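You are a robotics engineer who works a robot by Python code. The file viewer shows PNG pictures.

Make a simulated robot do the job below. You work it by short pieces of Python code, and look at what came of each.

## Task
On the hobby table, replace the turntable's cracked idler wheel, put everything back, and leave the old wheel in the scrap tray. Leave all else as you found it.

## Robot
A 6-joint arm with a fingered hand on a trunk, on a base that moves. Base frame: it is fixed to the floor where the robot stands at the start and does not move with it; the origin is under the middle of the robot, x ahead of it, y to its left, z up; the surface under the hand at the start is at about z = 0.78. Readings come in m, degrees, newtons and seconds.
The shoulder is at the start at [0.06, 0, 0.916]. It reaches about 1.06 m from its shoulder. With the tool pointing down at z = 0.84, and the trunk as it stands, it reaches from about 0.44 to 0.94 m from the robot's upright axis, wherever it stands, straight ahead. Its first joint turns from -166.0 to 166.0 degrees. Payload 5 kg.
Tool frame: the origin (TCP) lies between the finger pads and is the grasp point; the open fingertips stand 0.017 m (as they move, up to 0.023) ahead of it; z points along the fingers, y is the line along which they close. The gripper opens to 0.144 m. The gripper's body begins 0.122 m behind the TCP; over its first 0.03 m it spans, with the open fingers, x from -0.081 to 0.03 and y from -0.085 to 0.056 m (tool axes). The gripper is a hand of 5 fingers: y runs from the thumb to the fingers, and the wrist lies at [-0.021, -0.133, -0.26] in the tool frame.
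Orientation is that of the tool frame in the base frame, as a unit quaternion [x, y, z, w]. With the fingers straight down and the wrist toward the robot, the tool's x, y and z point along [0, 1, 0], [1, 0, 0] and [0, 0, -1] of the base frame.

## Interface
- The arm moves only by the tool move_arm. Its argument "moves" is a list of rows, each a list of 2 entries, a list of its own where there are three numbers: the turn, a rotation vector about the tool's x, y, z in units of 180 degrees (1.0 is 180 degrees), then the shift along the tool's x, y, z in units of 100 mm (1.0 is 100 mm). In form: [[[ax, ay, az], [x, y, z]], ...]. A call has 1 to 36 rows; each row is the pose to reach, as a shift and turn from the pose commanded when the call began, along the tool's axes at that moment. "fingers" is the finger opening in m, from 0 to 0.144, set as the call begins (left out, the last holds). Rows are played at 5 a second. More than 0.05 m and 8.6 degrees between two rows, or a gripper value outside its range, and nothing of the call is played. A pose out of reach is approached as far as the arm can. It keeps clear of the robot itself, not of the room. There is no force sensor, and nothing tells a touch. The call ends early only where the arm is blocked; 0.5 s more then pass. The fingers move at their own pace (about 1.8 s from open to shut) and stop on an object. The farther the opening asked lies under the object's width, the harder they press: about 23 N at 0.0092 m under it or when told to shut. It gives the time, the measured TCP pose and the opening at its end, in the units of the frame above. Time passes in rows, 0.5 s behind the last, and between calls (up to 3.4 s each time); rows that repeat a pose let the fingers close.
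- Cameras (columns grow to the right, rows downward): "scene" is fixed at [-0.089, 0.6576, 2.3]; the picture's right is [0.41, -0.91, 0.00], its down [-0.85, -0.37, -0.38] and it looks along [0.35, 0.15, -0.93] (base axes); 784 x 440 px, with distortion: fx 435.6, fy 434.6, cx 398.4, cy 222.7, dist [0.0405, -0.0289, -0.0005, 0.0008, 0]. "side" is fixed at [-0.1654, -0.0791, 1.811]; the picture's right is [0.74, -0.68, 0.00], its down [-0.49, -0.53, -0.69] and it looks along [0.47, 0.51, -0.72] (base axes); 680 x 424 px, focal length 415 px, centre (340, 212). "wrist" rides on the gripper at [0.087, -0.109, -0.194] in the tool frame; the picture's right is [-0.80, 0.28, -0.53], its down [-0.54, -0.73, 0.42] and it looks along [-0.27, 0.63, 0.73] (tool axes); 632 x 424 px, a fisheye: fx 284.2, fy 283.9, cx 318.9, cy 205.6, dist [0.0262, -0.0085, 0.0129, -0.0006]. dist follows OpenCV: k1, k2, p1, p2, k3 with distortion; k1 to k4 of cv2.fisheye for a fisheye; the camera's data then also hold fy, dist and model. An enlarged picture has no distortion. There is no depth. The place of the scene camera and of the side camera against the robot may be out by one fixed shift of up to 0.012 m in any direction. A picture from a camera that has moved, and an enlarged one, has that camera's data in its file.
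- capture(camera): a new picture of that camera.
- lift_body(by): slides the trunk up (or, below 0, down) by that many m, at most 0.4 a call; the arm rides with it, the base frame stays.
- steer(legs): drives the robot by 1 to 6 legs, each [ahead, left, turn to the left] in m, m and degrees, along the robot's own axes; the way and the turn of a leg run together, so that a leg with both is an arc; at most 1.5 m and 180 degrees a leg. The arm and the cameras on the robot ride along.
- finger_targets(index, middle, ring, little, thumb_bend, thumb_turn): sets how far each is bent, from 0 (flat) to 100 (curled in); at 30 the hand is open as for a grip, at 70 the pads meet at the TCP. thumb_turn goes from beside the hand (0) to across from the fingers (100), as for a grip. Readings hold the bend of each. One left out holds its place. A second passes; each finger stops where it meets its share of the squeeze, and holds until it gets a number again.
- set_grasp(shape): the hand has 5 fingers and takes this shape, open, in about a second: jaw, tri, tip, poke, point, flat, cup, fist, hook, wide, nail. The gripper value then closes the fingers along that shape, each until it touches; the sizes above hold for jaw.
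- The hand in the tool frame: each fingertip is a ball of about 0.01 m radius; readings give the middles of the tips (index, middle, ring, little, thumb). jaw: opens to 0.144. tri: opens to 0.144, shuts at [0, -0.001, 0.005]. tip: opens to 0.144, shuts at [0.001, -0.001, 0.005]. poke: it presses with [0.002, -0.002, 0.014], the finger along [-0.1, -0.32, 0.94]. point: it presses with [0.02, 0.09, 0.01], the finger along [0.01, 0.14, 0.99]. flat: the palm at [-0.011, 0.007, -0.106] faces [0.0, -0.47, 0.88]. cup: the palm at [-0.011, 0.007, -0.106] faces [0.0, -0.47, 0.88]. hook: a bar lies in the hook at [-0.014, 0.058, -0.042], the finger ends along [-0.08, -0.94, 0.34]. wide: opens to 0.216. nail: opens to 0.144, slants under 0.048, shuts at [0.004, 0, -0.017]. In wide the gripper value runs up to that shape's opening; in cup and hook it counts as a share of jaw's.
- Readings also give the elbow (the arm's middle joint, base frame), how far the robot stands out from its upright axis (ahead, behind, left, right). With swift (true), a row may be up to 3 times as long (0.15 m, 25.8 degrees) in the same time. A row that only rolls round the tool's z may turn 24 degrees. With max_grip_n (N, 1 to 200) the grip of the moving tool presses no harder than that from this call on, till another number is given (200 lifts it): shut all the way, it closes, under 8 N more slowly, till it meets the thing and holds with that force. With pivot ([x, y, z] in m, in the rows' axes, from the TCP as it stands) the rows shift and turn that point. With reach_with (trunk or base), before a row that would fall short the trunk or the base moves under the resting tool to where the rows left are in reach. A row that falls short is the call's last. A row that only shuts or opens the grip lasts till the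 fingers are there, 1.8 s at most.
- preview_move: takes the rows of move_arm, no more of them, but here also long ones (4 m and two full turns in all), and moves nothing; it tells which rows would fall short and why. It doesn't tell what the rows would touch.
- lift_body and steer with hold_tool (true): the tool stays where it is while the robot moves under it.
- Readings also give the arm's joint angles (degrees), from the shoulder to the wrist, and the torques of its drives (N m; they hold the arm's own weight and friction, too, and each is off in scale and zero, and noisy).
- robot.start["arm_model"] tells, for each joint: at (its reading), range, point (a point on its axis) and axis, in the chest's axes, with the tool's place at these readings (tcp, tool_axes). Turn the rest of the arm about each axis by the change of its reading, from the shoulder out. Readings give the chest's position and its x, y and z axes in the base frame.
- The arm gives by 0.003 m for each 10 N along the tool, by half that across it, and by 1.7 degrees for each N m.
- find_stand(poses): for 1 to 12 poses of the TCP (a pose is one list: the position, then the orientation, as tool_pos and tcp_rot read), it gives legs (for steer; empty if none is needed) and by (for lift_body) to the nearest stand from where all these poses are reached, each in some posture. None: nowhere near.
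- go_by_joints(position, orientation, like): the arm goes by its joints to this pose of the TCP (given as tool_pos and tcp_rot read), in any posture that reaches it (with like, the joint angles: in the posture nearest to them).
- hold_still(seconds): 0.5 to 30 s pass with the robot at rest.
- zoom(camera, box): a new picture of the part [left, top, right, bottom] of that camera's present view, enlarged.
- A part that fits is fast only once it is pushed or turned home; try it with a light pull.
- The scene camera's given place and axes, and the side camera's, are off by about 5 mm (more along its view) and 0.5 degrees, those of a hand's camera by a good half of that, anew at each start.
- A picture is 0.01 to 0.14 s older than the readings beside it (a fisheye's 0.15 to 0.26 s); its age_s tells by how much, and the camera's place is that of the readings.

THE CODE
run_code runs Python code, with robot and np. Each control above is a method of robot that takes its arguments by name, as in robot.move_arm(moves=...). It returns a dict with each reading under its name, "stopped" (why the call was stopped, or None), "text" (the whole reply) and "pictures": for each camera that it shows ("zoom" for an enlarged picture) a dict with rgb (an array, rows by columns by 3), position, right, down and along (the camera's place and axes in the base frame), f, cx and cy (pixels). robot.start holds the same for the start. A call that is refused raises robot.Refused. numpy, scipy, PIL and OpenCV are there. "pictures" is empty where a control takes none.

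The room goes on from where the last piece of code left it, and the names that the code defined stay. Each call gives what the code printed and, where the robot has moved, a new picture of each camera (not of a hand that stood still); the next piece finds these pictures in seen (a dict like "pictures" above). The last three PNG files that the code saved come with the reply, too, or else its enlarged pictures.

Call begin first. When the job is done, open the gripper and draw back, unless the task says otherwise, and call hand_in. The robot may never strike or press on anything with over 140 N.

Request:
begin()

```text
The code runs in /workdir/runs/start0.
time_s: 0.0
tool_pos: [0.53, 0.1011, 1.042]
tcp_rot: [0.707, 0.707, 0.0, -0.001]
width: 0.1435
shape: jaw
bend: [30.0, 30.0, 30.0, 30.0, 30.0, 97.0]
fingertips: [[0.0085, 0.0815, 0.005], [-0.0158, 0.0823, 0.0067], [-0.0392, 0.0832, 0.0], [-0.0607, 0.0798, -0.0259], [-0.0002, -0.0826, 0.0026]]
joint angles: [-14.5, -21.4, 0.0, 110.1, -28.2, 63.6, 0.8]
joint torques: [0.91, -17.9, -0.44, -25.51, -0.59, -2.81, 0.2]
elbow: [-0.0329, -0.0202, 1.2584]
trunk travel left (down, up): [-0.325, 0.265]
robot x, y, heading: [-0.001, 0.0004, -0.2]
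stands out: [0.638, 0.318, 0.319, 0.319]
chest position: [0.0221, -0.0003, 0.9193]
chest axes: [[0.9997, 0.0, -0.0236], [0.0, 1.0, -0.0006], [0.0236, 0.0006, 0.9997]]
at 0 s; pictures: scene, wrist, side
```

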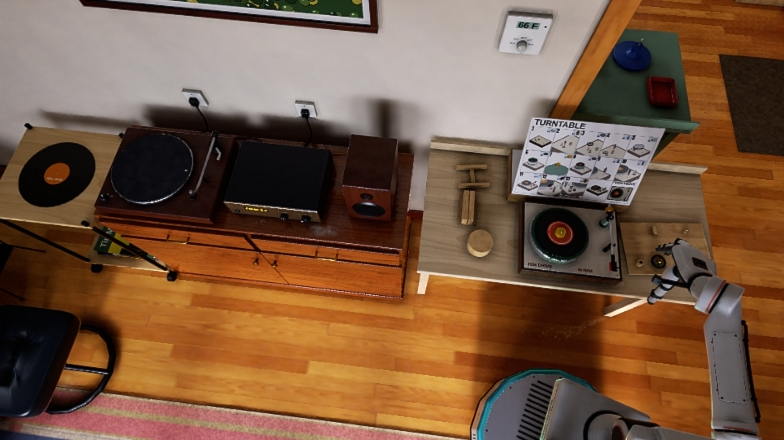

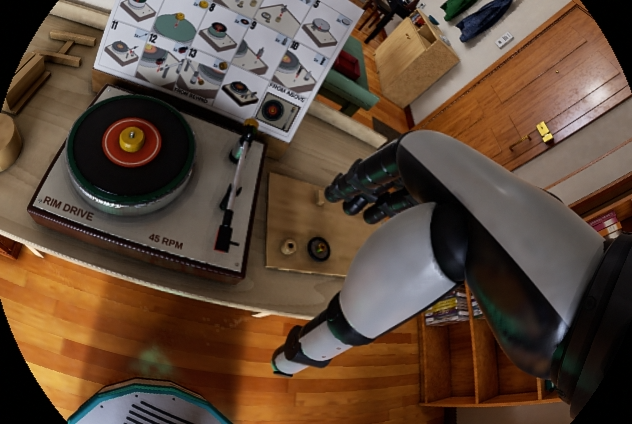

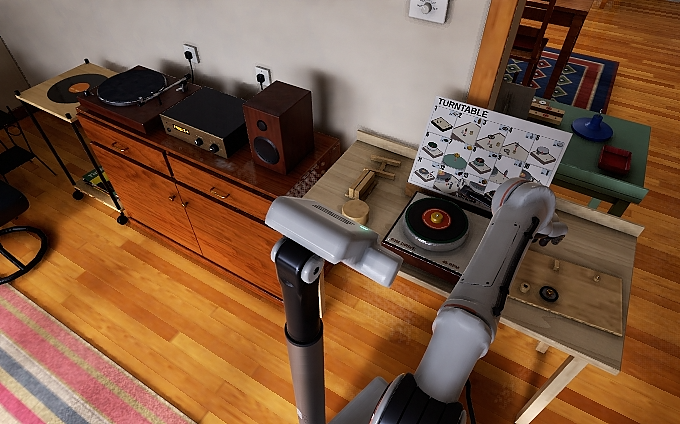

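```python
print(robot.start.keys())
print(robot.start['arm_model'])
from PIL import Image
import os
def save(p,name):
    Image.fromarray(p['rgb']).save(name)
r=robot.zoom(camera='scene',box=[500,105,680,215]); print(r['pictures'].keys()); p=r['pictures']['zoom']; print({k:v for k,v in p.items() if k!='rgb'},p['rgb'].shape); save(p,'a.png')
r=robot.zoom(camera='side',box=[400,90,580,215]); p=r['pictures']['zoom']; save(p,'b.png')
r=robot.zoom(camera='wrist',box=[90,0,370,150]); p=r['pictures']['zoom']; save(p,'c.png')
print({k:v for k,v in p.items() if k!='rgb'},p['rgb'].shape)
```

```text
dict_keys(['stopped', 'text', 'time_s', 'tool_pos', 'tcp_rot', 'width', 'shape', 'bend', 'fingertips', 'joint angles', 'joint torques', 'elbow', 'trunk travel left (down, up)', 'robot x, y, heading', 'stands out', 'chest position', 'chest axes', 'pictures', 'arm_model'])
{'at': [-14.52, -21.35, 0.0, 110.11, -28.2, 63.64, 0.77], 'range': [[-164.0, 164.0], [-84.0, 118.0], [0.0, 0.0], [2.0, 147.0], [-164.0, 164.0], [-164.0, 164.0], [-172.0, 172.0]], 'point': [[0.0425, -0.0004, -0.1742], [0.0385, -0.0005, -0.0026], [-0.0012, -0.0103, 0.0953], [-0.059, -0.0239, 0.3389], [0.0662, 0.0088, 0.3838], [0.336, 0.0787, 0.3963], [0.3807, 0.0788, 0.3424]], 'axis': [[0.0236, 0.0006, -0.9997], [-0.2506, 0.9681, -0.0054], [0.0, 0.0, 0.0], [-0.2506, 0.9681, -0.0054], [0.9671, 0.2506, 0.0447], [0.3107, 0.8666, -0.3906], [0.6382, 0.0014, -0.7699]], 'slides': [False, False, False, False, False, False, False], 'tcp': [0.4813, 0.1005, 0.1426], 'tool_axes': [[0.0005, 1.0, 0.0022], [0.9989, -0.0006, 0.0463], [0.0463, 0.0022, -0.9989]]}
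dict_keys(['zoom'])
{'position': array([-0.089 ,  0.6576,  2.3   ]), 'right': array([ 0.4051, -0.9143,  0.    ]), 'down': array([-0.8458, -0.3748, -0.3796]), 'along': array([ 0.3471,  0.1538, -0.9252]), 'f': 1759.4, 'cx': -373.3, 'cy': 473.8, 'age_s': 0.125} (443, 784, 3)
{'position': array([0.4211, 0.189 , 1.2365]), 'right': array([ 0.2847, -0.7971,  0.5325]), 'down': array([-0.7258, -0.5421, -0.4234]), 'along': array([ 0.6262, -0.2659, -0.7329]), 'f': 419.9, 'cx': 540.1, 'cy': 600.8, 'age_s': 0.22} (632, 632, 3)
at 0 s; pictures: a.png, b.png, c.png
```

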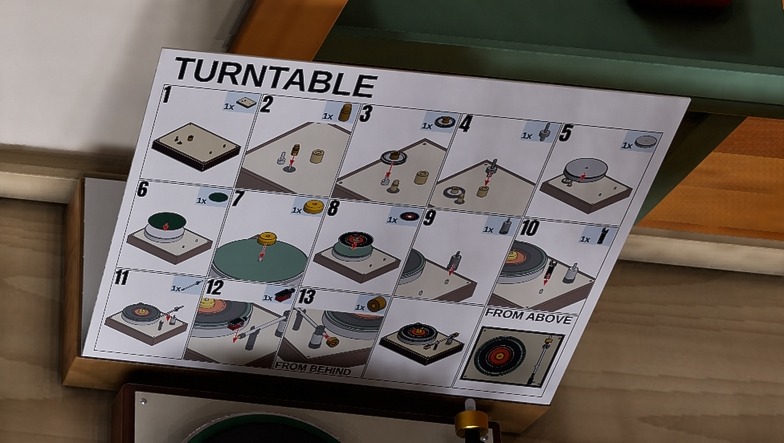

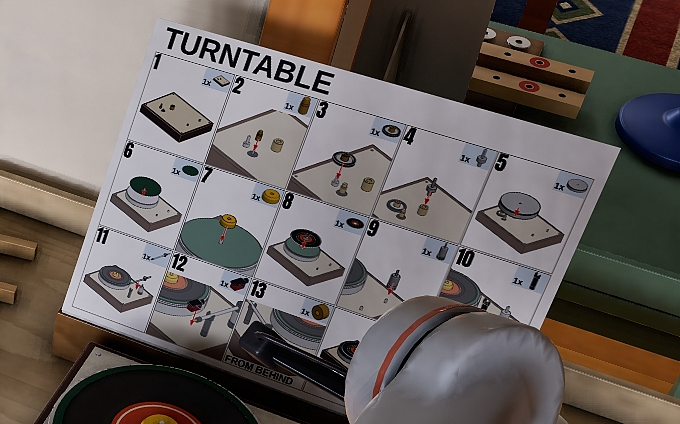

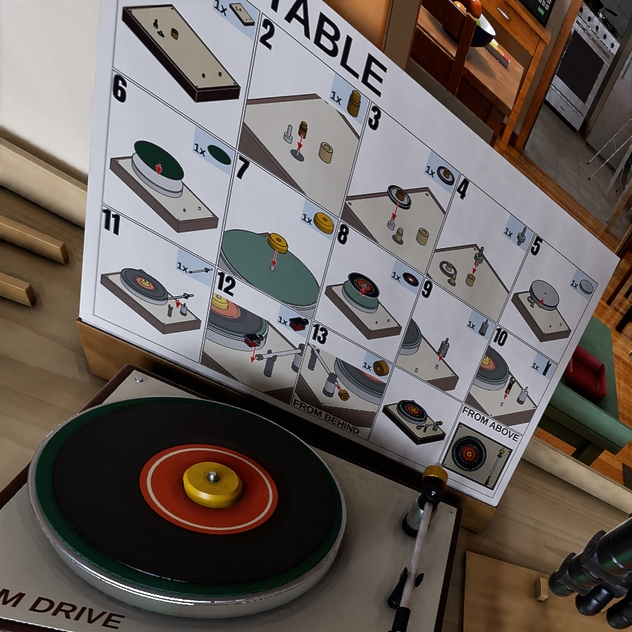

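```python
def Z(cam,box,name):
    r=robot.zoom(camera=cam,box=box); p=r['pictures']['zoom']; save(p,name); return p
Z('side',[430,110,510,165],'a.png')
Z('side',[480,125,560,180],'b.png')
Z('side',[415,140,495,195],'c.png')
```

```text
at 0 s; pictures: a.png, b.png, c.png
```

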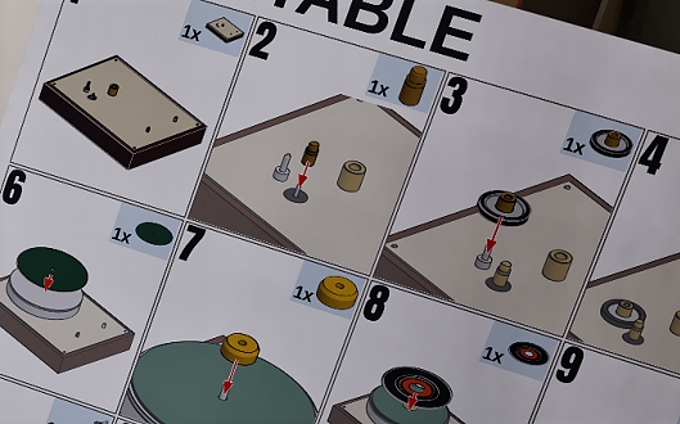

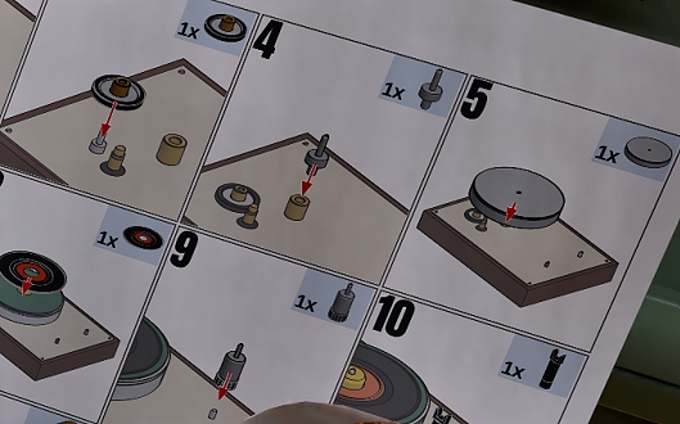

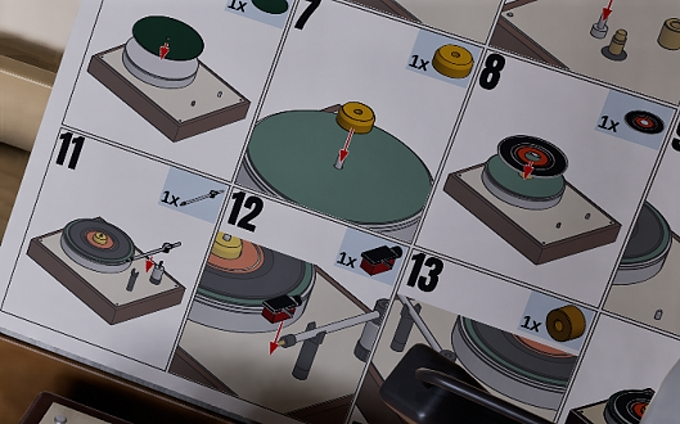

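```python
Z('scene',[410,130,720,310],'a.png')
Z('scene',[505,190,640,290],'b.png')
Z('side',[500,240,640,345],'c.png')
```

```text
at 0 s; pictures: a.png, b.png, c.png
```

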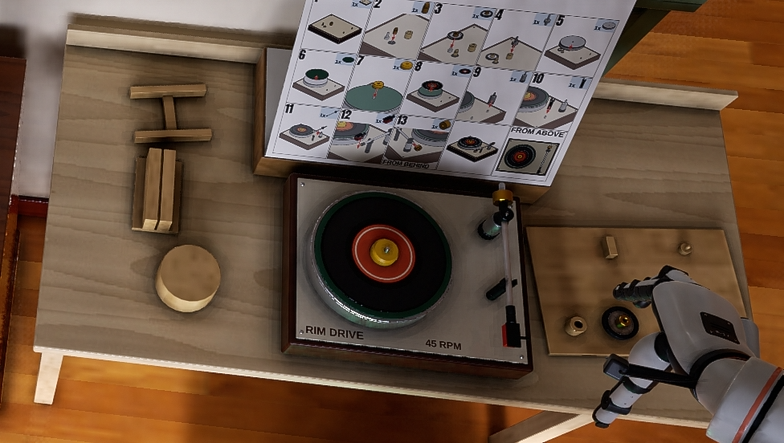

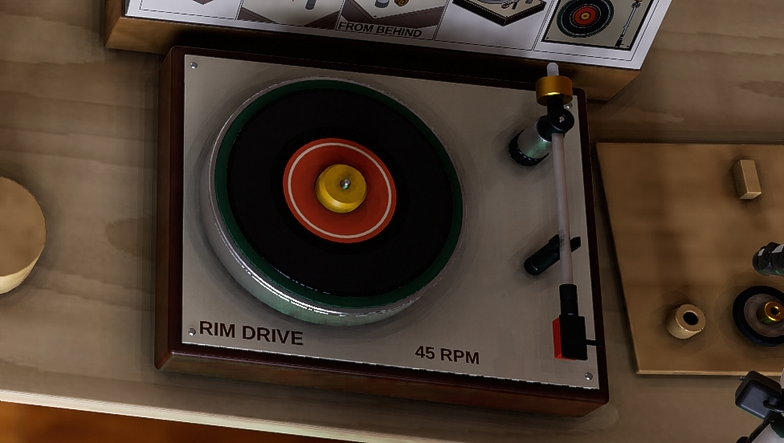

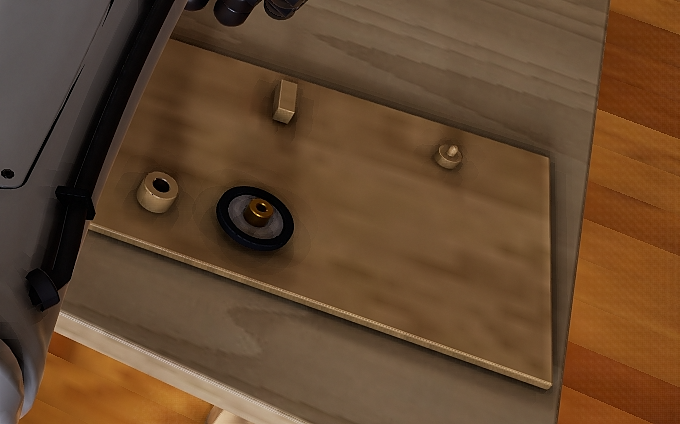

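```python
Z('scene',[580,20,720,130],'a.png')
Z('side',[520,90,680,200],'b.png')
Z('side',[320,140,430,235],'c.png')
```

```text
at 0 s; pictures: a.png, b.png, c.png
```

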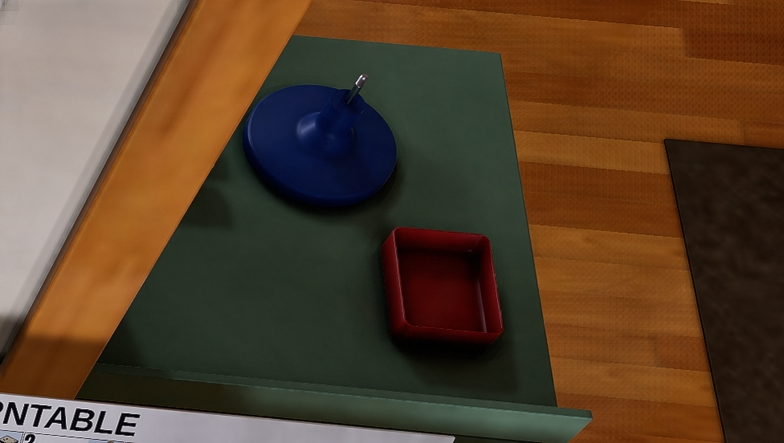

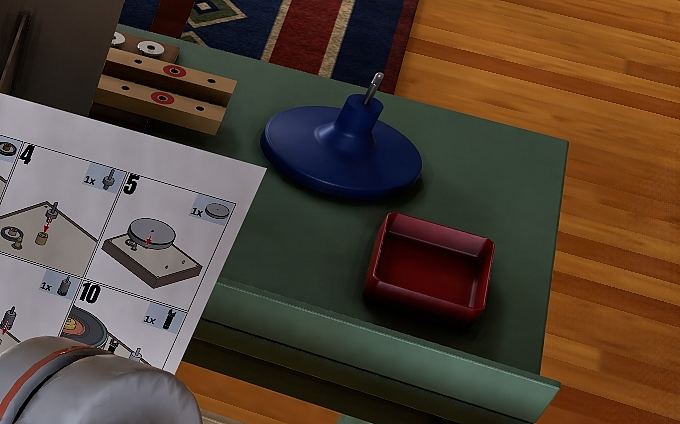

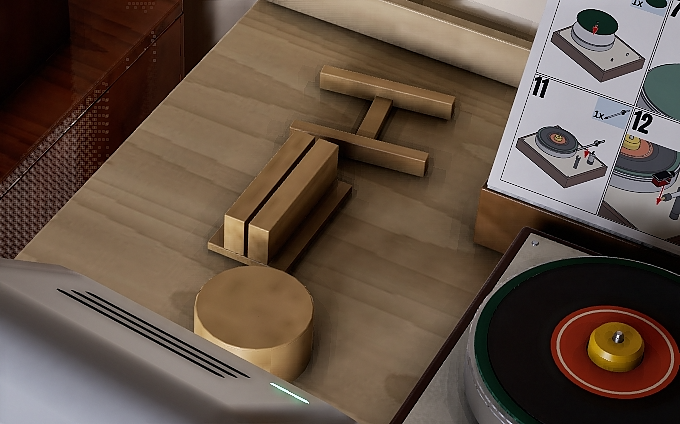

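```python
import cv2
from scipy.spatial.transform import Rotation as Rot
np.set_printoptions(precision=4,suppress=True,linewidth=160)
def ray(p,u,v):
    if 'dist' in p and p.get('dist') is not None:
        K=np.array([[p['f'],0,p['cx']],[0,p.get('fy',p['f']),p['cy']],[0,0,1.]])
        pt=np.array([[[u,v]]],float)
        if len(p['dist'])==4: x,y=cv2.fisheye.undistortPoints(pt,K,np.array(p['dist'],float))[0,0]
        else: x,y=cv2.undistortPoints(pt,K,np.array(p['dist'],float))[0,0]
    else:
        x=(u-p['cx'])/p['f']; y=(v-p['cy'])/p['f']
    d=x*np.array(p['right'])+y*np.array(p['down'])+np.array(p['along'])
    return np.array(p['position'],float),d/np.linalg.norm(d)
def proj(p,X):
    X=np.atleast_2d(np.array(X,float))-np.array(p['position'])
    c=np.stack([X@np.array(p['right']),X@np.array(p['down']),X@np.array(p['along'])],1)
    if 'dist' in p and p.get('dist') is not None:
        K=np.array([[p['f'],0,p['cx']],[0,p.get('fy',p['f']),p['cy']],[0,0,1.]])
        if len(p['dist'])==4:
            r=np.hypot(c[:,0],c[:,1]); th=np.arctan2(r,c[:,2]); k=p['dist']
            td=th*(1+k[0]*th**2+k[1]*th**4+k[2]*th**6+k[3]*th**8)
            o=np.stack([K[0,0]*td*c[:,0]/r+K[0,2],K[1,1]*td*c[:,1]/r+K[1,2]],1)
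        else: o=cv2.projectPoints(c,np.zeros(3),np.zeros(3),K,np.array(p['dist'],float))[0][:,0]
    else:
        o=np.stack([p['f']*c[:,0]/c[:,2]+p['cx'],p['f']*c[:,1]/c[:,2]+p['cy']],1)
    return o if len(o)>1 else o[0]
def onz(p,u,v,z):
    o,d=ray(p,u,v); return o+d*(z-o[2])/d[2]
def tri(*obs):
    A=np.zeros((3,3));b=np.zeros(3);R=[]
    for p,u,v in obs:
        o,d=ray(p,u,v); M=np.eye(3)-np.outer(d,d); A+=M;b+=M@o;R.append((o,M))
    X=np.linalg.solve(A,b)
    return X,np.array([np.linalg.norm(M@(X-o)) for o,M in R])
S0=robot.start['pictures']
for k,p in S0.items(): print(k,{a:b for a,b in p.items() if a!='rgb'})
sc1=Z('scene',[410,130,720,310],'a.png')
sc2=Z('scene',[505,190,640,290],'a.png')
sc3=Z('scene',[580,20,720,130],'a.png')
sd1=Z('side',[320,140,430,235],'a.png')
sd2=Z('side',[520,90,680,200],'a.png')
sd3=Z('side',[500,240,640,345],'a.png')
wr1=Z('wrist',[90,0,370,150],'a.png')
print('spindle',tri((sc2,345,183),(sd1,619,337),(wr1,213,475)))
print('spindle',tri((sc2,345,183),(sd1,619,337)))
print('screw BL',tri((sc2,193,65),(sd1,535,243),(wr1,138,380)))
print('new wheel hub',tri((sc1,623,321),(sd3,261,207)))
print('socket',tri((sc1,578,324),(sd3,161,184)))
print('peg',tri((sc1,687,246),(sd3,453,148)))
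print('block',tri((sc1,612,243),(sd3,288,95)))
print('round',tri((sc1,190,273),(sd1,254,306)))
print('tray corner',tri((sc3,500,338),(sd2,481,311)),tri((sc3,396,230),(sd2,390,213)))
os.remove('a.png')
```

```text
scene {'position': array([-0.089 ,  0.6576,  2.3   ]), 'right': array([ 0.4051, -0.9143,  0.    ]), 'down': array([-0.8458, -0.3748, -0.3796]), 'along': array([ 0.3471,  0.1538, -0.9252]), 'f': 435.6, 'cx': 398.4, 'cy': 222.7, 'fy': 434.6, 'dist': array([ 0.0405, -0.0289, -0.0005,  0.0008,  0.    ]), 'model': 'radial', 'age_s': 0.125}
wrist {'position': array([0.4211, 0.189 , 1.2365]), 'right': array([ 0.2847, -0.7971,  0.5325]), 'down': array([-0.7258, -0.5421, -0.4234]), 'along': array([ 0.6262, -0.2659, -0.7329]), 'f': 284.2, 'cx': 318.9, 'cy': 205.6, 'fy': 283.9, 'dist': array([ 0.0262, -0.0085,  0.0129, -0.0006]), 'model': 'fisheye', 'age_s': 0.22}
side {'position': array([-0.1654, -0.0791,  1.811 ]), 'right': array([ 0.7355, -0.6775,  0.    ]), 'down': array([-0.489 , -0.5309, -0.6921]), 'along': array([ 0.4689,  0.509 , -0.7218]), 'f': 414.8, 'cx': 340.0, 'cy': 212.0, 'age_s': 0.105}
spindle (array([0.6384, 0.3629, 0.8883]), array([0.0017, 0.0062, 0.0056]))
spindle (array([0.6449, 0.3619, 0.8826]), array([0.0027, 0.0027]))
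screw BL (array([0.7185, 0.4959, 0.8322]), array([0.0022, 0.0076, 0.0066]))
new wheel hub (array([ 0.7185, -0.0025,  0.7992]), array([0.0025, 0.0025]))
socket (array([0.6886, 0.0557, 0.795 ]), array([0.0016, 0.0016]))
peg (array([ 0.8829, -0.0725,  0.7862]), array([0.0014, 0.0014]))
block (array([0.8409, 0.0331, 0.7859]), array([0.0002, 0.0002]))
round (array([0.529 , 0.6018, 0.8118]), array([0.004, 0.004]))
tray corner (array([1.4394, 0.0646, 0.7893]), array([0.0035, 0.0035])) (array([1.5361, 0.1931, 0.7878]), array([0.002, 0.002]))
at 0 s; pictures: 018_zoom.png, 019_zoom.png, 020_zoom.png
```

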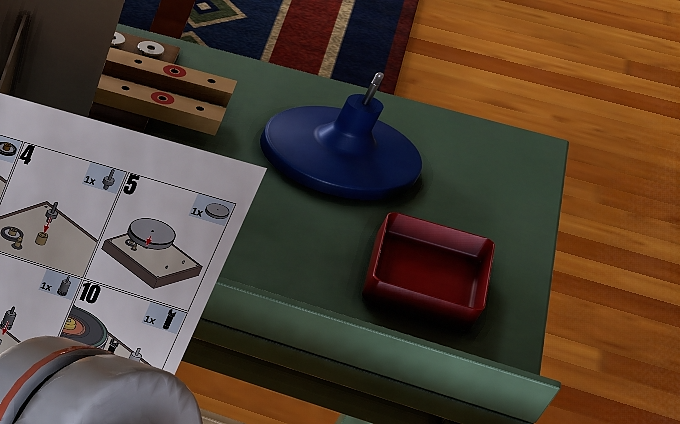

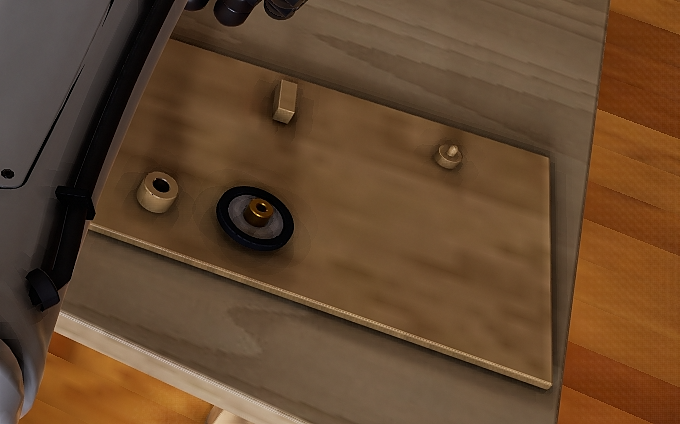

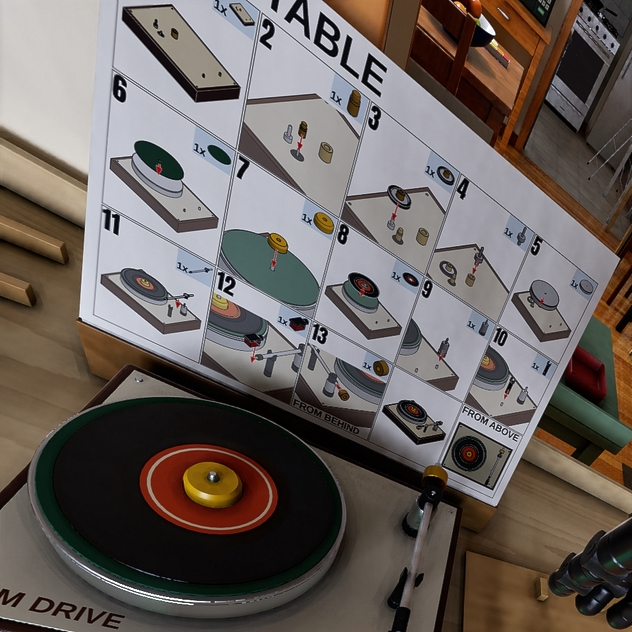

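```python
import time
scS=Z('scene',[500,105,680,215],'a.png'); sdS=Z('side',[400,90,580,215],'a.png')
print('sheet TL',tri((scS,162,47),(sdS,158,18)))
print('sheet TR',tri((scS,690,98),(sdS,619,148)))
print('sheet BL',tri((scS,83,355),(sdS,62,311)))
sc=S0['scene']; sd=S0['side']
print('table FL',onz(sc1,35,347,0.765),'BL',onz(sc1,68,45,0.765),'BR',onz(sc1,722,110,0.765))
print('table FR',onz(sd,619,371,0.765),'BR',onz(sd,637,238,0.765))
for uv in [(531,227),(724,229),(549,355)]: print('board',onz(sc1,*uv,0.775))
for uv in [(185,55),(577,96),(598,388),(183,342)]: print('deck',onz(sc2,*uv,0.826))
for uv in [(201,200),(464,205),(335,78),(335,310)]: print('platter',onz(sc2,*uv,0.865))
for uv in [(227,190),(447,200),(335,87),(335,297)]: print('record',onz(sc2,*uv,0.868))
for uv in [(160,273),(220,273),(190,245),(190,301)]: print('round',onz(sc1,*uv,0.812))
print('green table',[onz(sc3,*uv,0.755) for uv in [(500,54),(555,405),(292,36)]])
os.remove('a.png')
```

```text
sheet TL (array([0.8966, 0.6077, 1.0882]), array([0.0026, 0.0026]))
sheet TR (array([1.0176, 0.2009, 1.0917]), array([0.0007, 0.0007]))
sheet BL (array([0.7479, 0.5614, 0.8268]), array([0.0028, 0.0028]))
table FL [0.3416 0.7717 0.765 ] BL [0.8422 0.9239 0.765 ] BR [ 1.1581 -0.0912  0.765 ]
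table FR [ 0.6571 -0.2383  0.765 ] BR [ 1.1536 -0.0919  0.765 ]
board [0.8234 0.1481 0.775 ]
board [ 0.9402 -0.1238  0.775 ]
board [0.6328 0.0774 0.775 ]
deck [0.7288 0.5063 0.826 ]
deck [0.825  0.1963 0.826 ]
deck [0.5842 0.1226 0.826 ]
deck [0.4883 0.4315 0.826 ]
platter [0.5908 0.4601 0.865 ]
platter [0.6712 0.2682 0.865 ]
platter [0.7369 0.3924 0.865 ]
platter [0.5454 0.3376 0.865 ]
record [0.6059 0.4442 0.868 ]
record [0.6683 0.2824 0.868 ]
record [0.7274 0.3907 0.868 ]
record [0.5543 0.3411 0.868 ]
round [0.5069 0.6437 0.812 ]
round [0.5428 0.5628 0.812 ]
round [0.5667 0.6183 0.812 ]
round [0.4839 0.5885 0.812 ]
green table [array([1.87  , 0.1277, 0.755 ]), array([ 1.4072, -0.0144,  0.755 ]), array([1.8004, 0.3519, 0.755 ])]
at 0 s; pictures: 021_zoom.png, 022_zoom.png
```

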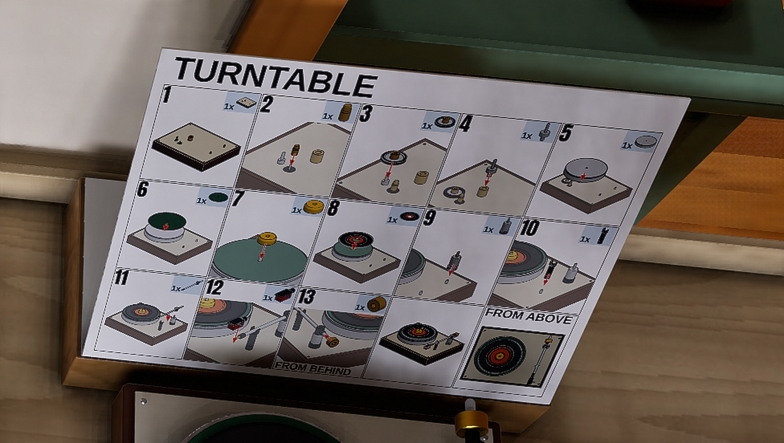

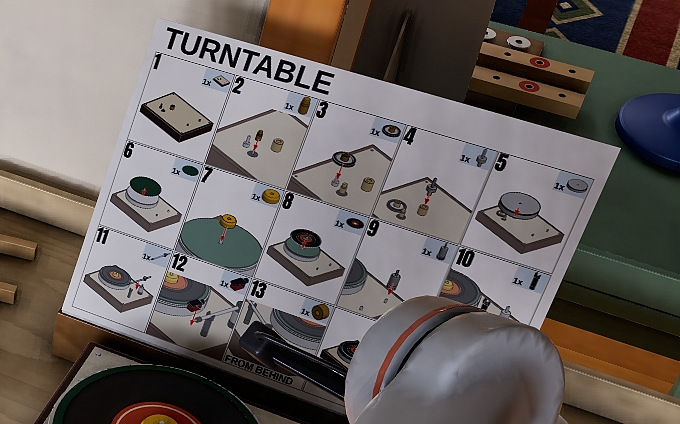

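```python
class St: pass
G=St()
G.last=robot.start
G.P=np.array(robot.start['tool_pos'],float); G.R=Rot.from_quat(robot.start['tcp_rot'])
def sync(r=None):
    r=r or G.last
    G.P=np.array(r['tool_pos'],float); G.R=Rot.from_quat(r['tcp_rot'])
def meas(r=None):
    r=r or G.last
    return np.array(r['tool_pos'],float), Rot.from_quat(r['tcp_rot'])
def rows_for(wps,step=0.04,astep=7.5,P0=None,R0=None):
    P0=G.P if P0 is None else P0; R0=G.R if R0 is None else R0
    out=[];p,r=P0,R0
    for w in wps:
        P,R=w[0],w[1]
        P=np.array(P,float); R=r if R is None else R
        st=w[2] if len(w)>2 else step
        dr=(r.inv()*R).as_rotvec()
        n=max(1,int(np.ceil(np.linalg.norm(P-p)/st-1e-9)),int(np.ceil(np.degrees(np.linalg.norm(dr))/astep-1e-9)))
        for i in range(1,n+1):
            out.append((p+(P-p)*i/n, r*Rot.from_rotvec(dr*i/n)))
        p,r=P,R
    return out
def rel(poses):
    return [[list(map(float,(G.R.inv()*R).as_rotvec()/np.pi)),list(map(float,G.R.inv().apply(P-G.P)*10))] for P,R in poses]
def show(r,full=False):
    P,R=meas(r)
    print('t',r['time_s'],'pos',P,'err mm',(P-G.P)*1000,'rot err',np.round(np.degrees((R*G.R.inv()).as_rotvec()),2),'w',r['width'],'stopped',r['stopped'])
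    if full:
        print(' joints',r['joint angles'],'tq',r['joint torques']); print(' bend',r['bend'],'tips',r['fingertips'])
def play(poses,quiet=False,**kw):
    r=None
    while poses:
        ch,poses=poses[:36],poses[36:]
        r=robot.move_arm(moves=rel(ch),**kw); G.last=r
        G.P,G.R=ch[-1]
        P,R=meas(r)
        if r['stopped'] or np.linalg.norm(P-G.P)>0.012:
            print('!!',r['text']); show(r); sync(r); return r
    if not quiet: show(r)
    return r
def go(P=None,R=None,step=0.04,astep=7.5,hold=0,quiet=False,**kw):
    P=G.P if P is None else np.array(P,float)
    ps=rows_for([(P,R)],step,astep); ps+= [ps[-1]]*hold
    return play(ps,quiet=quiet,**kw)
def prev(wps):
    ps=[(np.array(w[0],float),w[1]) for w in wps]
    r=robot.preview_move(moves=rel(ps)); print(r['text']); return r
RD=Rot.from_matrix(np.array([[0,1,0],[1,0,0],[0,0,-1.]]).T)
def Rdown(yaw=0,pitch=0,roll=0):
    # yaw about base z ; pitch about tool x ; roll about tool y
    return Rot.from_euler('z',yaw,degrees=True)*RD*Rot.from_euler('x',pitch,degrees=True)*Rot.from_euler('y',roll,degrees=True)
TA=17.3
U=np.array([np.cos(np.radians(TA)),np.sin(np.radians(TA)),0]); V=np.array([-U[1],U[0],0]); UP=np.array([0,0,1.])
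r=prev([([0.62,0.1,1.2],RD)])
r=go([0.60,0.1,1.2],RD)
print(r['text'])
```

```text
every row is in reach
fingertips at the last pose, as now bent (base frame): [[0.7, 0.108, 1.194], [0.701, 0.083, 1.193], [0.702, 0.06, 1.199], [0.699, 0.038, 1.225], [0.536, 0.1, 1.196]]
t 2.1 pos [0.6009 0.0992 1.1974] err mm [ 0.9 -0.8 -2.6] rot err [0.   0.16 0.  ] w 0.1437 stopped None
time_s: 2.1
tool_pos: [0.6009, 0.0992, 1.1974]
tcp_rot: [0.707, 0.707, -0.001, -0.001]
width: 0.1437
shape: jaw
bend: [30.0, 30.0, 30.0, 30.0, 30.0, 97.0]
fingertips: [[0.0085, 0.0815, 0.005], [-0.0158, 0.0823, 0.0067], [-0.0392, 0.0832, 0.0], [-0.061, 0.0799, -0.0262], [-0.0002, -0.0826, 0.0026]]
joint angles: [-11.8, -3.7, 0.0, 71.0, -33.9, 89.5, -15.1]
joint torques: [1.21, -26.0, -0.59, -22.76, -0.34, -2.83, 0.27]
elbow: [0.0785, 0.0026, 1.2704]
joints allow a turn about the tool's z of: [70.0, -80.0]
trunk travel left (down, up): [-0.325, 0.265]
robot x, y, heading: [-0.001, 0.0004, -0.2]
stands out: [0.707, 0.318, 0.319, 0.319]
chest position: [0.0223, -0.0003, 0.9193]
chest axes: [[0.9997, 0.0, -0.0239], [0.0, 1.0, -0.0006], [0.0239, 0.0006, 0.9997]]
at 2 s; pictures: scene, wrist, side
```

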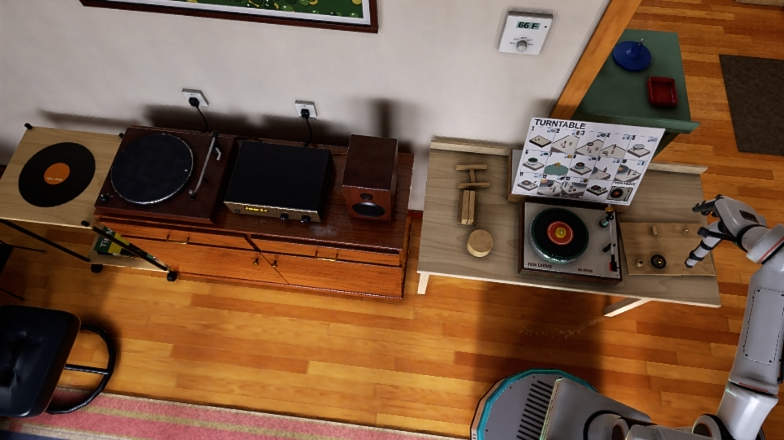

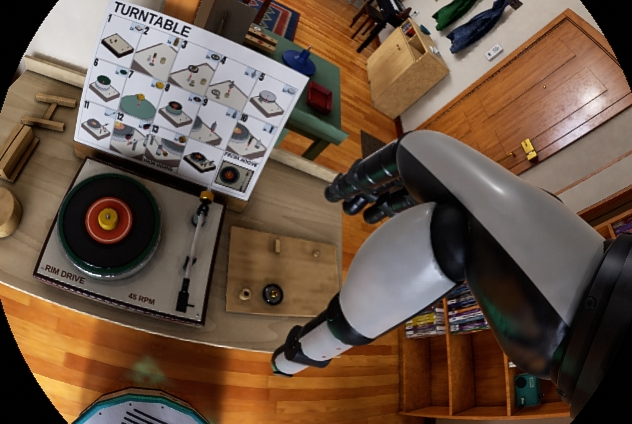

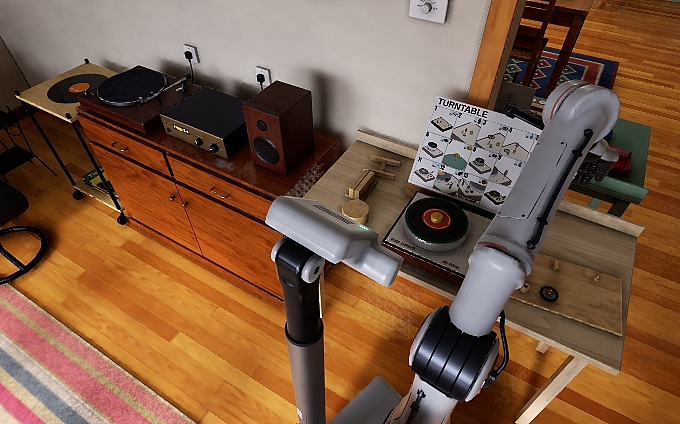

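```python
W={}
W['a']=seen['wrist']
r=robot.lift_body(by=0.2); G.last=r; sync(); print(r['text'])
prev([([0.95,-0.05,1.25],Rdown(20,-25))])
prev([([1.0,-0.05,1.25],Rdown(30,-30))])
```

```text
time_s: 5.1
tool_pos: [0.6006, 0.0999, 1.3976]
tcp_rot: [0.707, 0.707, -0.001, -0.001]
width: 0.1437
shape: jaw
bend: [30.0, 30.0, 30.0, 30.0, 30.0, 97.0]
fingertips: [[0.0085, 0.0815, 0.005], [-0.0158, 0.0823, 0.0067], [-0.0392, 0.0832, 0.0], [-0.061, 0.0799, -0.0262], [-0.0002, -0.0826, 0.0026]]
joint angles: [-12.0, -4.1, 0.0, 71.0, -34.2, 90.1, -15.2]
joint torques: [0.67, -26.0, -0.56, -23.17, -0.37, -2.69, 0.17]
elbow: [0.0698, 0.0033, 1.4683]
trunk travel left (down, up): [-0.525, 0.065]
robot x, y, heading: [-0.001, 0.0004, -0.2]
stands out: [0.708, 0.318, 0.319, 0.319]
chest position: [0.0267, 0.0011, 1.1177]
chest axes: [[0.9997, 0.0, -0.024], [0.0, 1.0, -0.0006], [0.024, 0.0006, 0.9997]]
every row is in reach
fingertips at the last pose, as now bent (base frame): [[1.017, -0.016, 1.283], [1.026, -0.039, 1.282], [1.033, -0.061, 1.288], [1.027, -0.086, 1.311], [0.88, -0.075, 1.215]]
would fall short: row 1 (row 1: the arm is stretched; short by 0.068 m and 6.0 degrees; no clear posture reaches the last pose from here; it does with the base 0.2 m ahead and 0.0 to the left; it does with the tool turned by [-5.0, -28.0, -11.0] degrees about the base axes; with reach_with the robot looks for a place from which the rows are in reach)
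fingertips at the last pose, as now bent (base frame): [[1.057, -0.006, 1.289], [1.071, -0.027, 1.289], [1.08, -0.048, 1.295], [1.077, -0.075, 1.317], [0.938, -0.085, 1.208]]
at 5 s; pictures: scene, wrist, side
```

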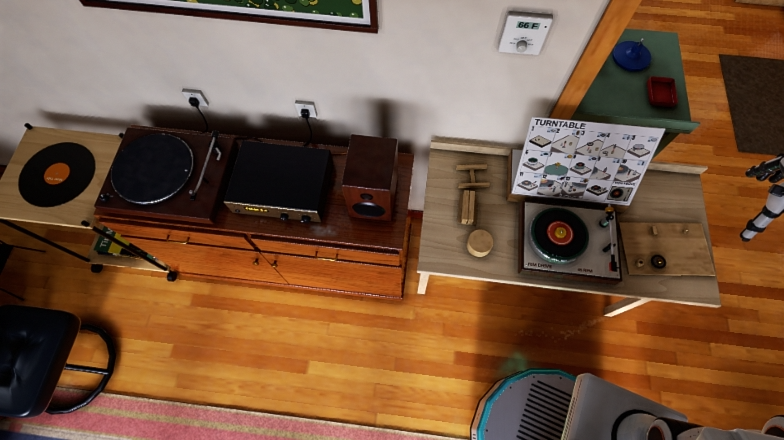

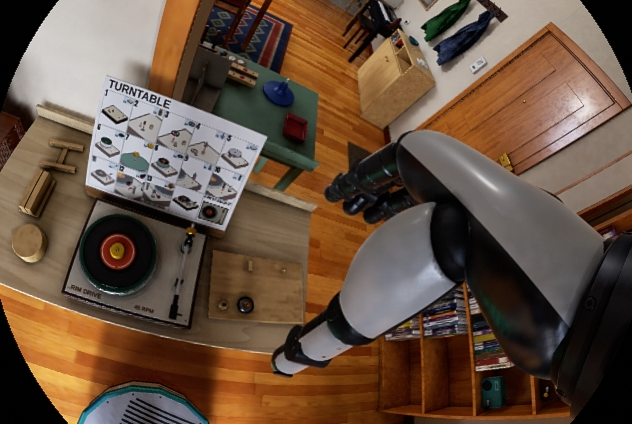

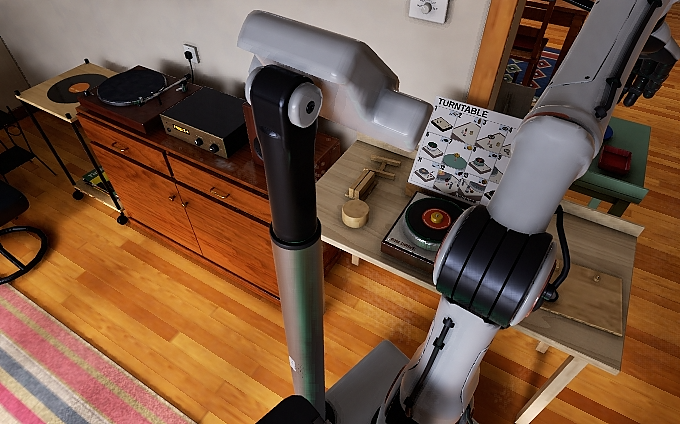

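```python
W['b']=seen['wrist']
Z('wrist',[180,30,330,180],'a.png')
Z('wrist',[330,0,480,150],'b.png')
Z('scene',[635,65,690,120],'c.png')
```

```text
at 5 s; pictures: a.png, b.png, c.png
```

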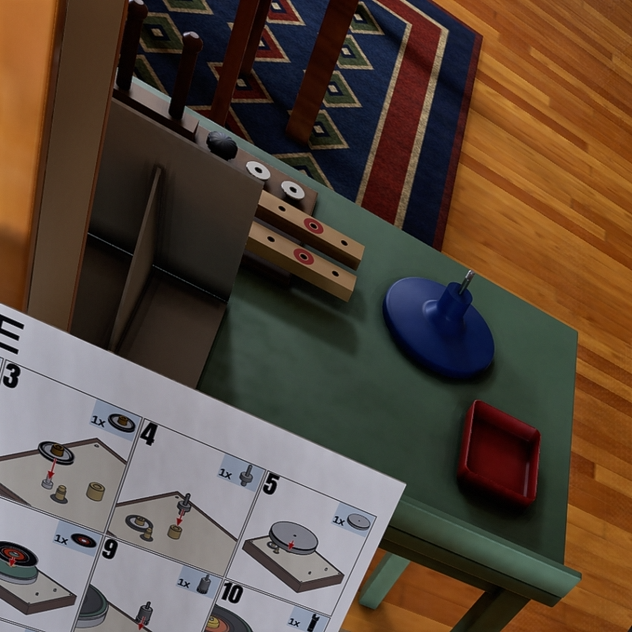

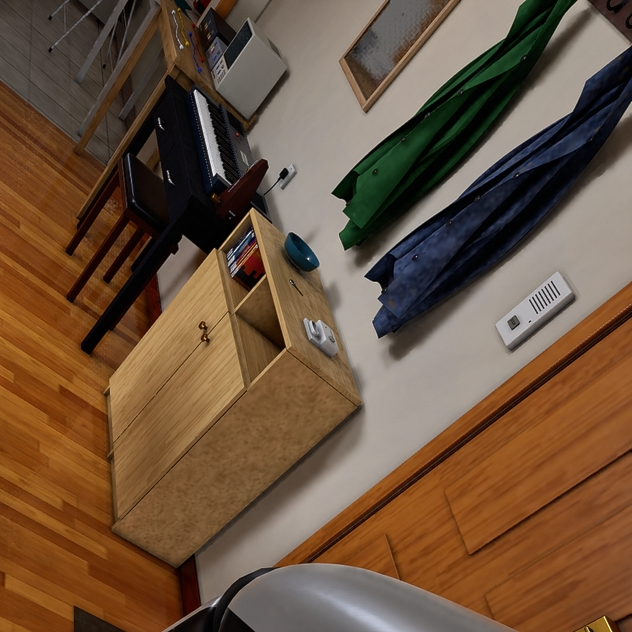

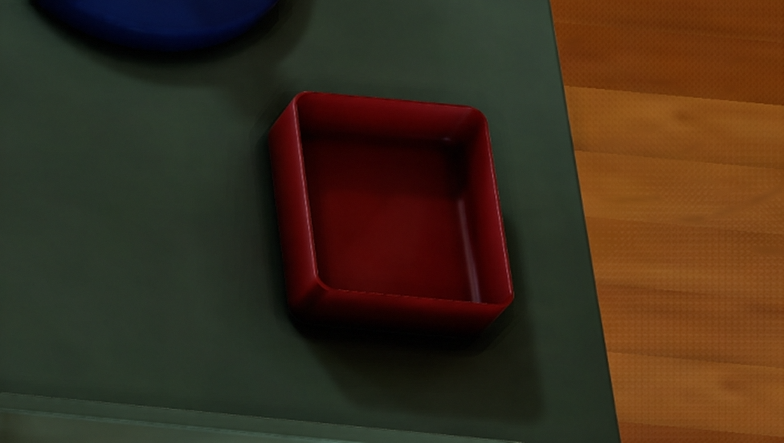

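```python
r=robot.steer(legs=[[0,0,17.5],[0.11,0,0]]); G.last=r; sync(); print(r['text'])
def T(u,v,z): return U*u+V*v+UP*z
def inT(X): X=np.array(X); return np.array([X@U,X@V,X[2]])
def RT(yaw=0,pitch=0,roll=0): return Rdown(TA+yaw,pitch,roll)
CAM=np.array([0.087,-0.109,-0.194])
for (u,v,z,yaw,pitch) in [(1.1,-0.25,1.0,0,-50),(1.15,-0.25,1.0,0,-60),(1.15,-0.25,1.05,0,-70),(1.2,-0.25,1.05,0,-70)]:
    R=RT(yaw,pitch); print(u,v,z,yaw,pitch,'cam',inT(T(u,v,z)+R.apply(CAM)))
    prev([(T(u,v,z),R)])
```

```text
time_s: 7.6
tool_pos: [0.6462, 0.3064, 1.3976]
tcp_rot: [0.592, 0.806, -0.002, -0.001]
width: 0.1437
shape: jaw
bend: [30.0, 30.0, 30.0, 30.0, 30.0, 97.0]
fingertips: [[0.0085, 0.0815, 0.005], [-0.0158, 0.0823, 0.0067], [-0.0392, 0.0832, 0.0], [-0.061, 0.0799, -0.0262], [-0.0002, -0.0826, 0.0026]]
joint angles: [-12.0, -4.2, 0.0, 71.1, -34.2, 90.2, -15.2]
joint torques: [1.01, -27.0, -0.6, -23.47, -0.45, -2.58, 0.2]
elbow: [0.1692, 0.0566, 1.4691]
trunk travel left (down, up): [-0.522, 0.068]
robot x, y, heading: [0.1027, 0.0319, 17.2]
stands out: [0.708, 0.318, 0.319, 0.319]
chest position: [0.1284, 0.0413, 1.117]
chest axes: [[0.9547, 0.2966, -0.0242], [-0.2967, 0.955, -0.0006], [0.0229, 0.0078, 0.9997]]
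1.1 -0.25 1.0 0 -50 cam [ 0.8813 -0.163   1.0412]
every row is in reach
fingertips at the last pose, as now bent (base frame): [[1.175, 0.111, 1.059], [1.183, 0.088, 1.059], [1.186, 0.065, 1.063], [1.171, 0.037, 1.078], [1.075, 0.072, 0.934]]
1.15 -0.25 1.0 0 -60 cam [ 0.9275 -0.163   1.0026]
every row is in reach
fingertips at the last pose, as now bent (base frame): [[1.212, 0.123, 1.067], [1.221, 0.099, 1.068], [1.223, 0.076, 1.072], [1.206, 0.048, 1.082], [1.135, 0.09, 0.926]]
1.15 -0.25 1.05 0 -70 cam [ 0.9304 -0.163   1.0139]
every row is in reach
fingertips at the last pose, as now bent (base frame): [[1.2, 0.119, 1.124], [1.208, 0.096, 1.125], [1.21, 0.072, 1.128], [1.191, 0.043, 1.134], [1.147, 0.094, 0.971]]
1.2 -0.25 1.05 0 -70 cam [ 0.9804 -0.163   1.0139]
would fall short: row 1 (row 1: the arm is stretched; short by 0.026 m and 2.0 degrees; no clear posture reaches the last pose from here; it does with the base 0.1 m ahead and 0.0 to the left; with reach_with the robot looks for a place from which the rows are in reach)
fingertips at the last pose, as now bent (base frame): [[1.248, 0.134, 1.124], [1.256, 0.11, 1.125], [1.258, 0.087, 1.128], [1.239, 0.058, 1.134], [1.195, 0.109, 0.971]]
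at 8 s; pictures: scene, wrist, side
```

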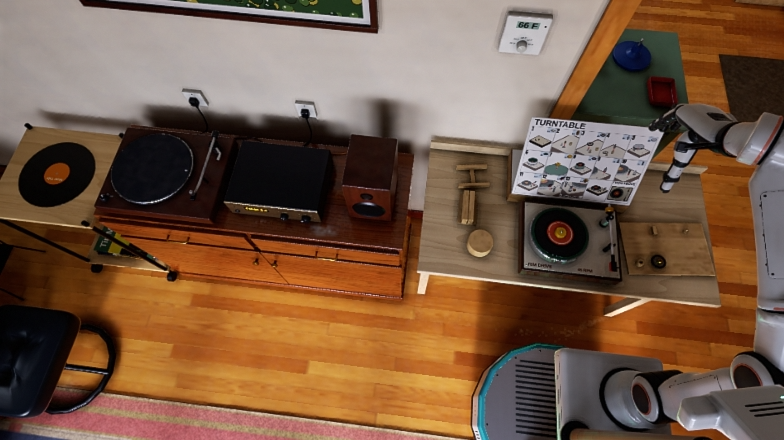

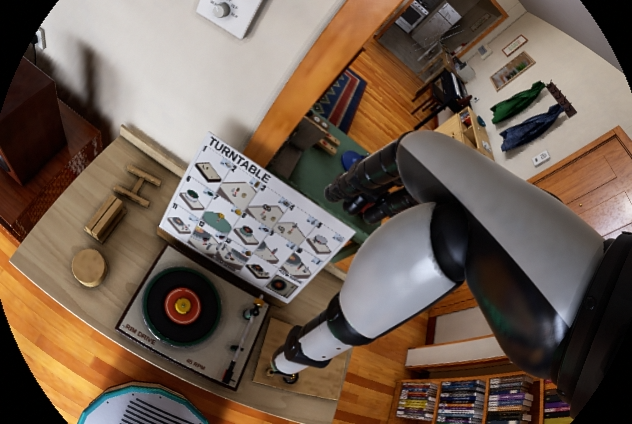

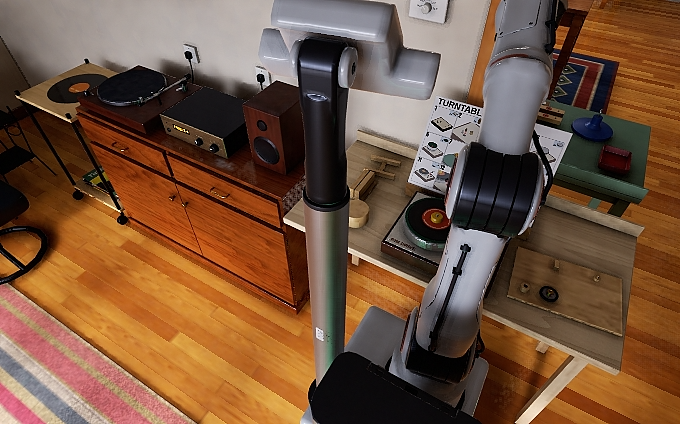

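```python
W['c']=seen['wrist']
LOOK=np.array([-0.27,0.63,0.73])
for (u,v,z,yaw,pitch) in [(0.95,-0.35,1.0,45,0),(0.95,-0.35,1.0,60,0),(1.0,-0.35,1.0,45,-15),(0.95,-0.33,0.95,70,0),(0.9,-0.3,0.95,70,0)]:
    R=RT(yaw,pitch); print(u,v,z,yaw,pitch,'cam',inT(T(u,v,z)+R.apply(CAM)),'look',inT(R.apply(LOOK)))
    prev([(T(u,v,z),R)])
```

```text
0.95 -0.35 1.0 45 0 cam [ 0.8114 -0.3656  1.194 ] look [ 0.6364  0.2546 -0.73  ]
would fall short: row 1 (row 1: the arm is stretched; short by 0.12 m and 8.0 degrees; no clear posture reaches the last pose from here; it does with the base 0.2 m ahead and 0.0 to the left; with reach_with the robot looks for a place from which the rows are in reach)
fingertips at the last pose, as now bent (base frame): [[1.04, 0.023, 0.994], [1.063, 0.012, 0.993], [1.083, 0.002, 0.999], [1.101, -0.011, 1.026], [0.971, -0.126, 0.995]]
0.95 -0.35 1.0 60 0 cam [ 0.8202 -0.4009  1.194 ] look [ 0.5488  0.4106 -0.73  ]
would fall short: row 1 (row 1: the arm is stretched; short by 0.161 m and 15.0 degrees; no clear posture reaches the last pose from here; it does with the base 0.141 m ahead and -0.141 to the left; with reach_with the robot looks for a place from which the rows are in reach)
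fingertips at the last pose, as now bent (base frame): [[1.019, 0.028, 0.994], [1.044, 0.023, 0.993], [1.067, 0.019, 0.999], [1.087, 0.011, 1.026], [0.992, -0.134, 0.995]]
1.0 -0.35 1.0 45 -15 cam [ 0.8285 -0.3984  1.1592] look [ 0.7548  0.373  -0.5421]
would fall short: row 1 (row 1: the arm is stretched; short by 0.134 m and 10.0 degrees; no clear posture reaches the last pose from here; it does with the base 0.141 m ahead and -0.141 to the left; with reach_with the robot looks for a place from which the rows are in reach)
fingertips at the last pose, as now bent (base frame): [[1.087, 0.036, 1.015], [1.11, 0.025, 1.015], [1.13, 0.014, 1.021], [1.145, -0.005, 1.046], [1.021, -0.108, 0.974]]
0.95 -0.33 0.95 70 0 cam [ 0.831  -0.4027  1.144 ] look [ 0.4692  0.4997 -0.73  ]
would fall short: row 1 (row 1: the arm is stretched; short by 0.164 m and 17.0 degrees; no clear posture reaches the last pose from here; it does with the base 0.141 m ahead and -0.141 to the left; with reach_with the robot looks for a place from which the rows are in reach)
fingertips at the last pose, as now bent (base frame): [[1.0, 0.048, 0.944], [1.025, 0.047, 0.943], [1.048, 0.047, 0.949], [1.069, 0.043, 0.976], [1.0, -0.117, 0.946]]
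0.9 -0.3 0.95 70 0 cam [ 0.781  -0.3727  1.144 ] look [ 0.4692  0.4997 -0.73  ]
would fall short: row 1 (row 1: the arm is stretched; short by 0.088 m and 9.0 degrees; no clear posture reaches the last pose from here; it does with the base 0.2 m ahead and 0.0 to the left; it does with the tool turned by [-2.0, -30.0, 0.0] degrees about the base axes; with reach_with the robot looks for a place from which the rows are in reach)
fingertips at the last pose, as now bent (base frame): [[0.943, 0.061, 0.944], [0.968, 0.061, 0.943], [0.991, 0.061, 0.949], [1.013, 0.057, 0.976], [0.944, -0.103, 0.945]]
at 8 s; pictures: scene, wrist, side
```

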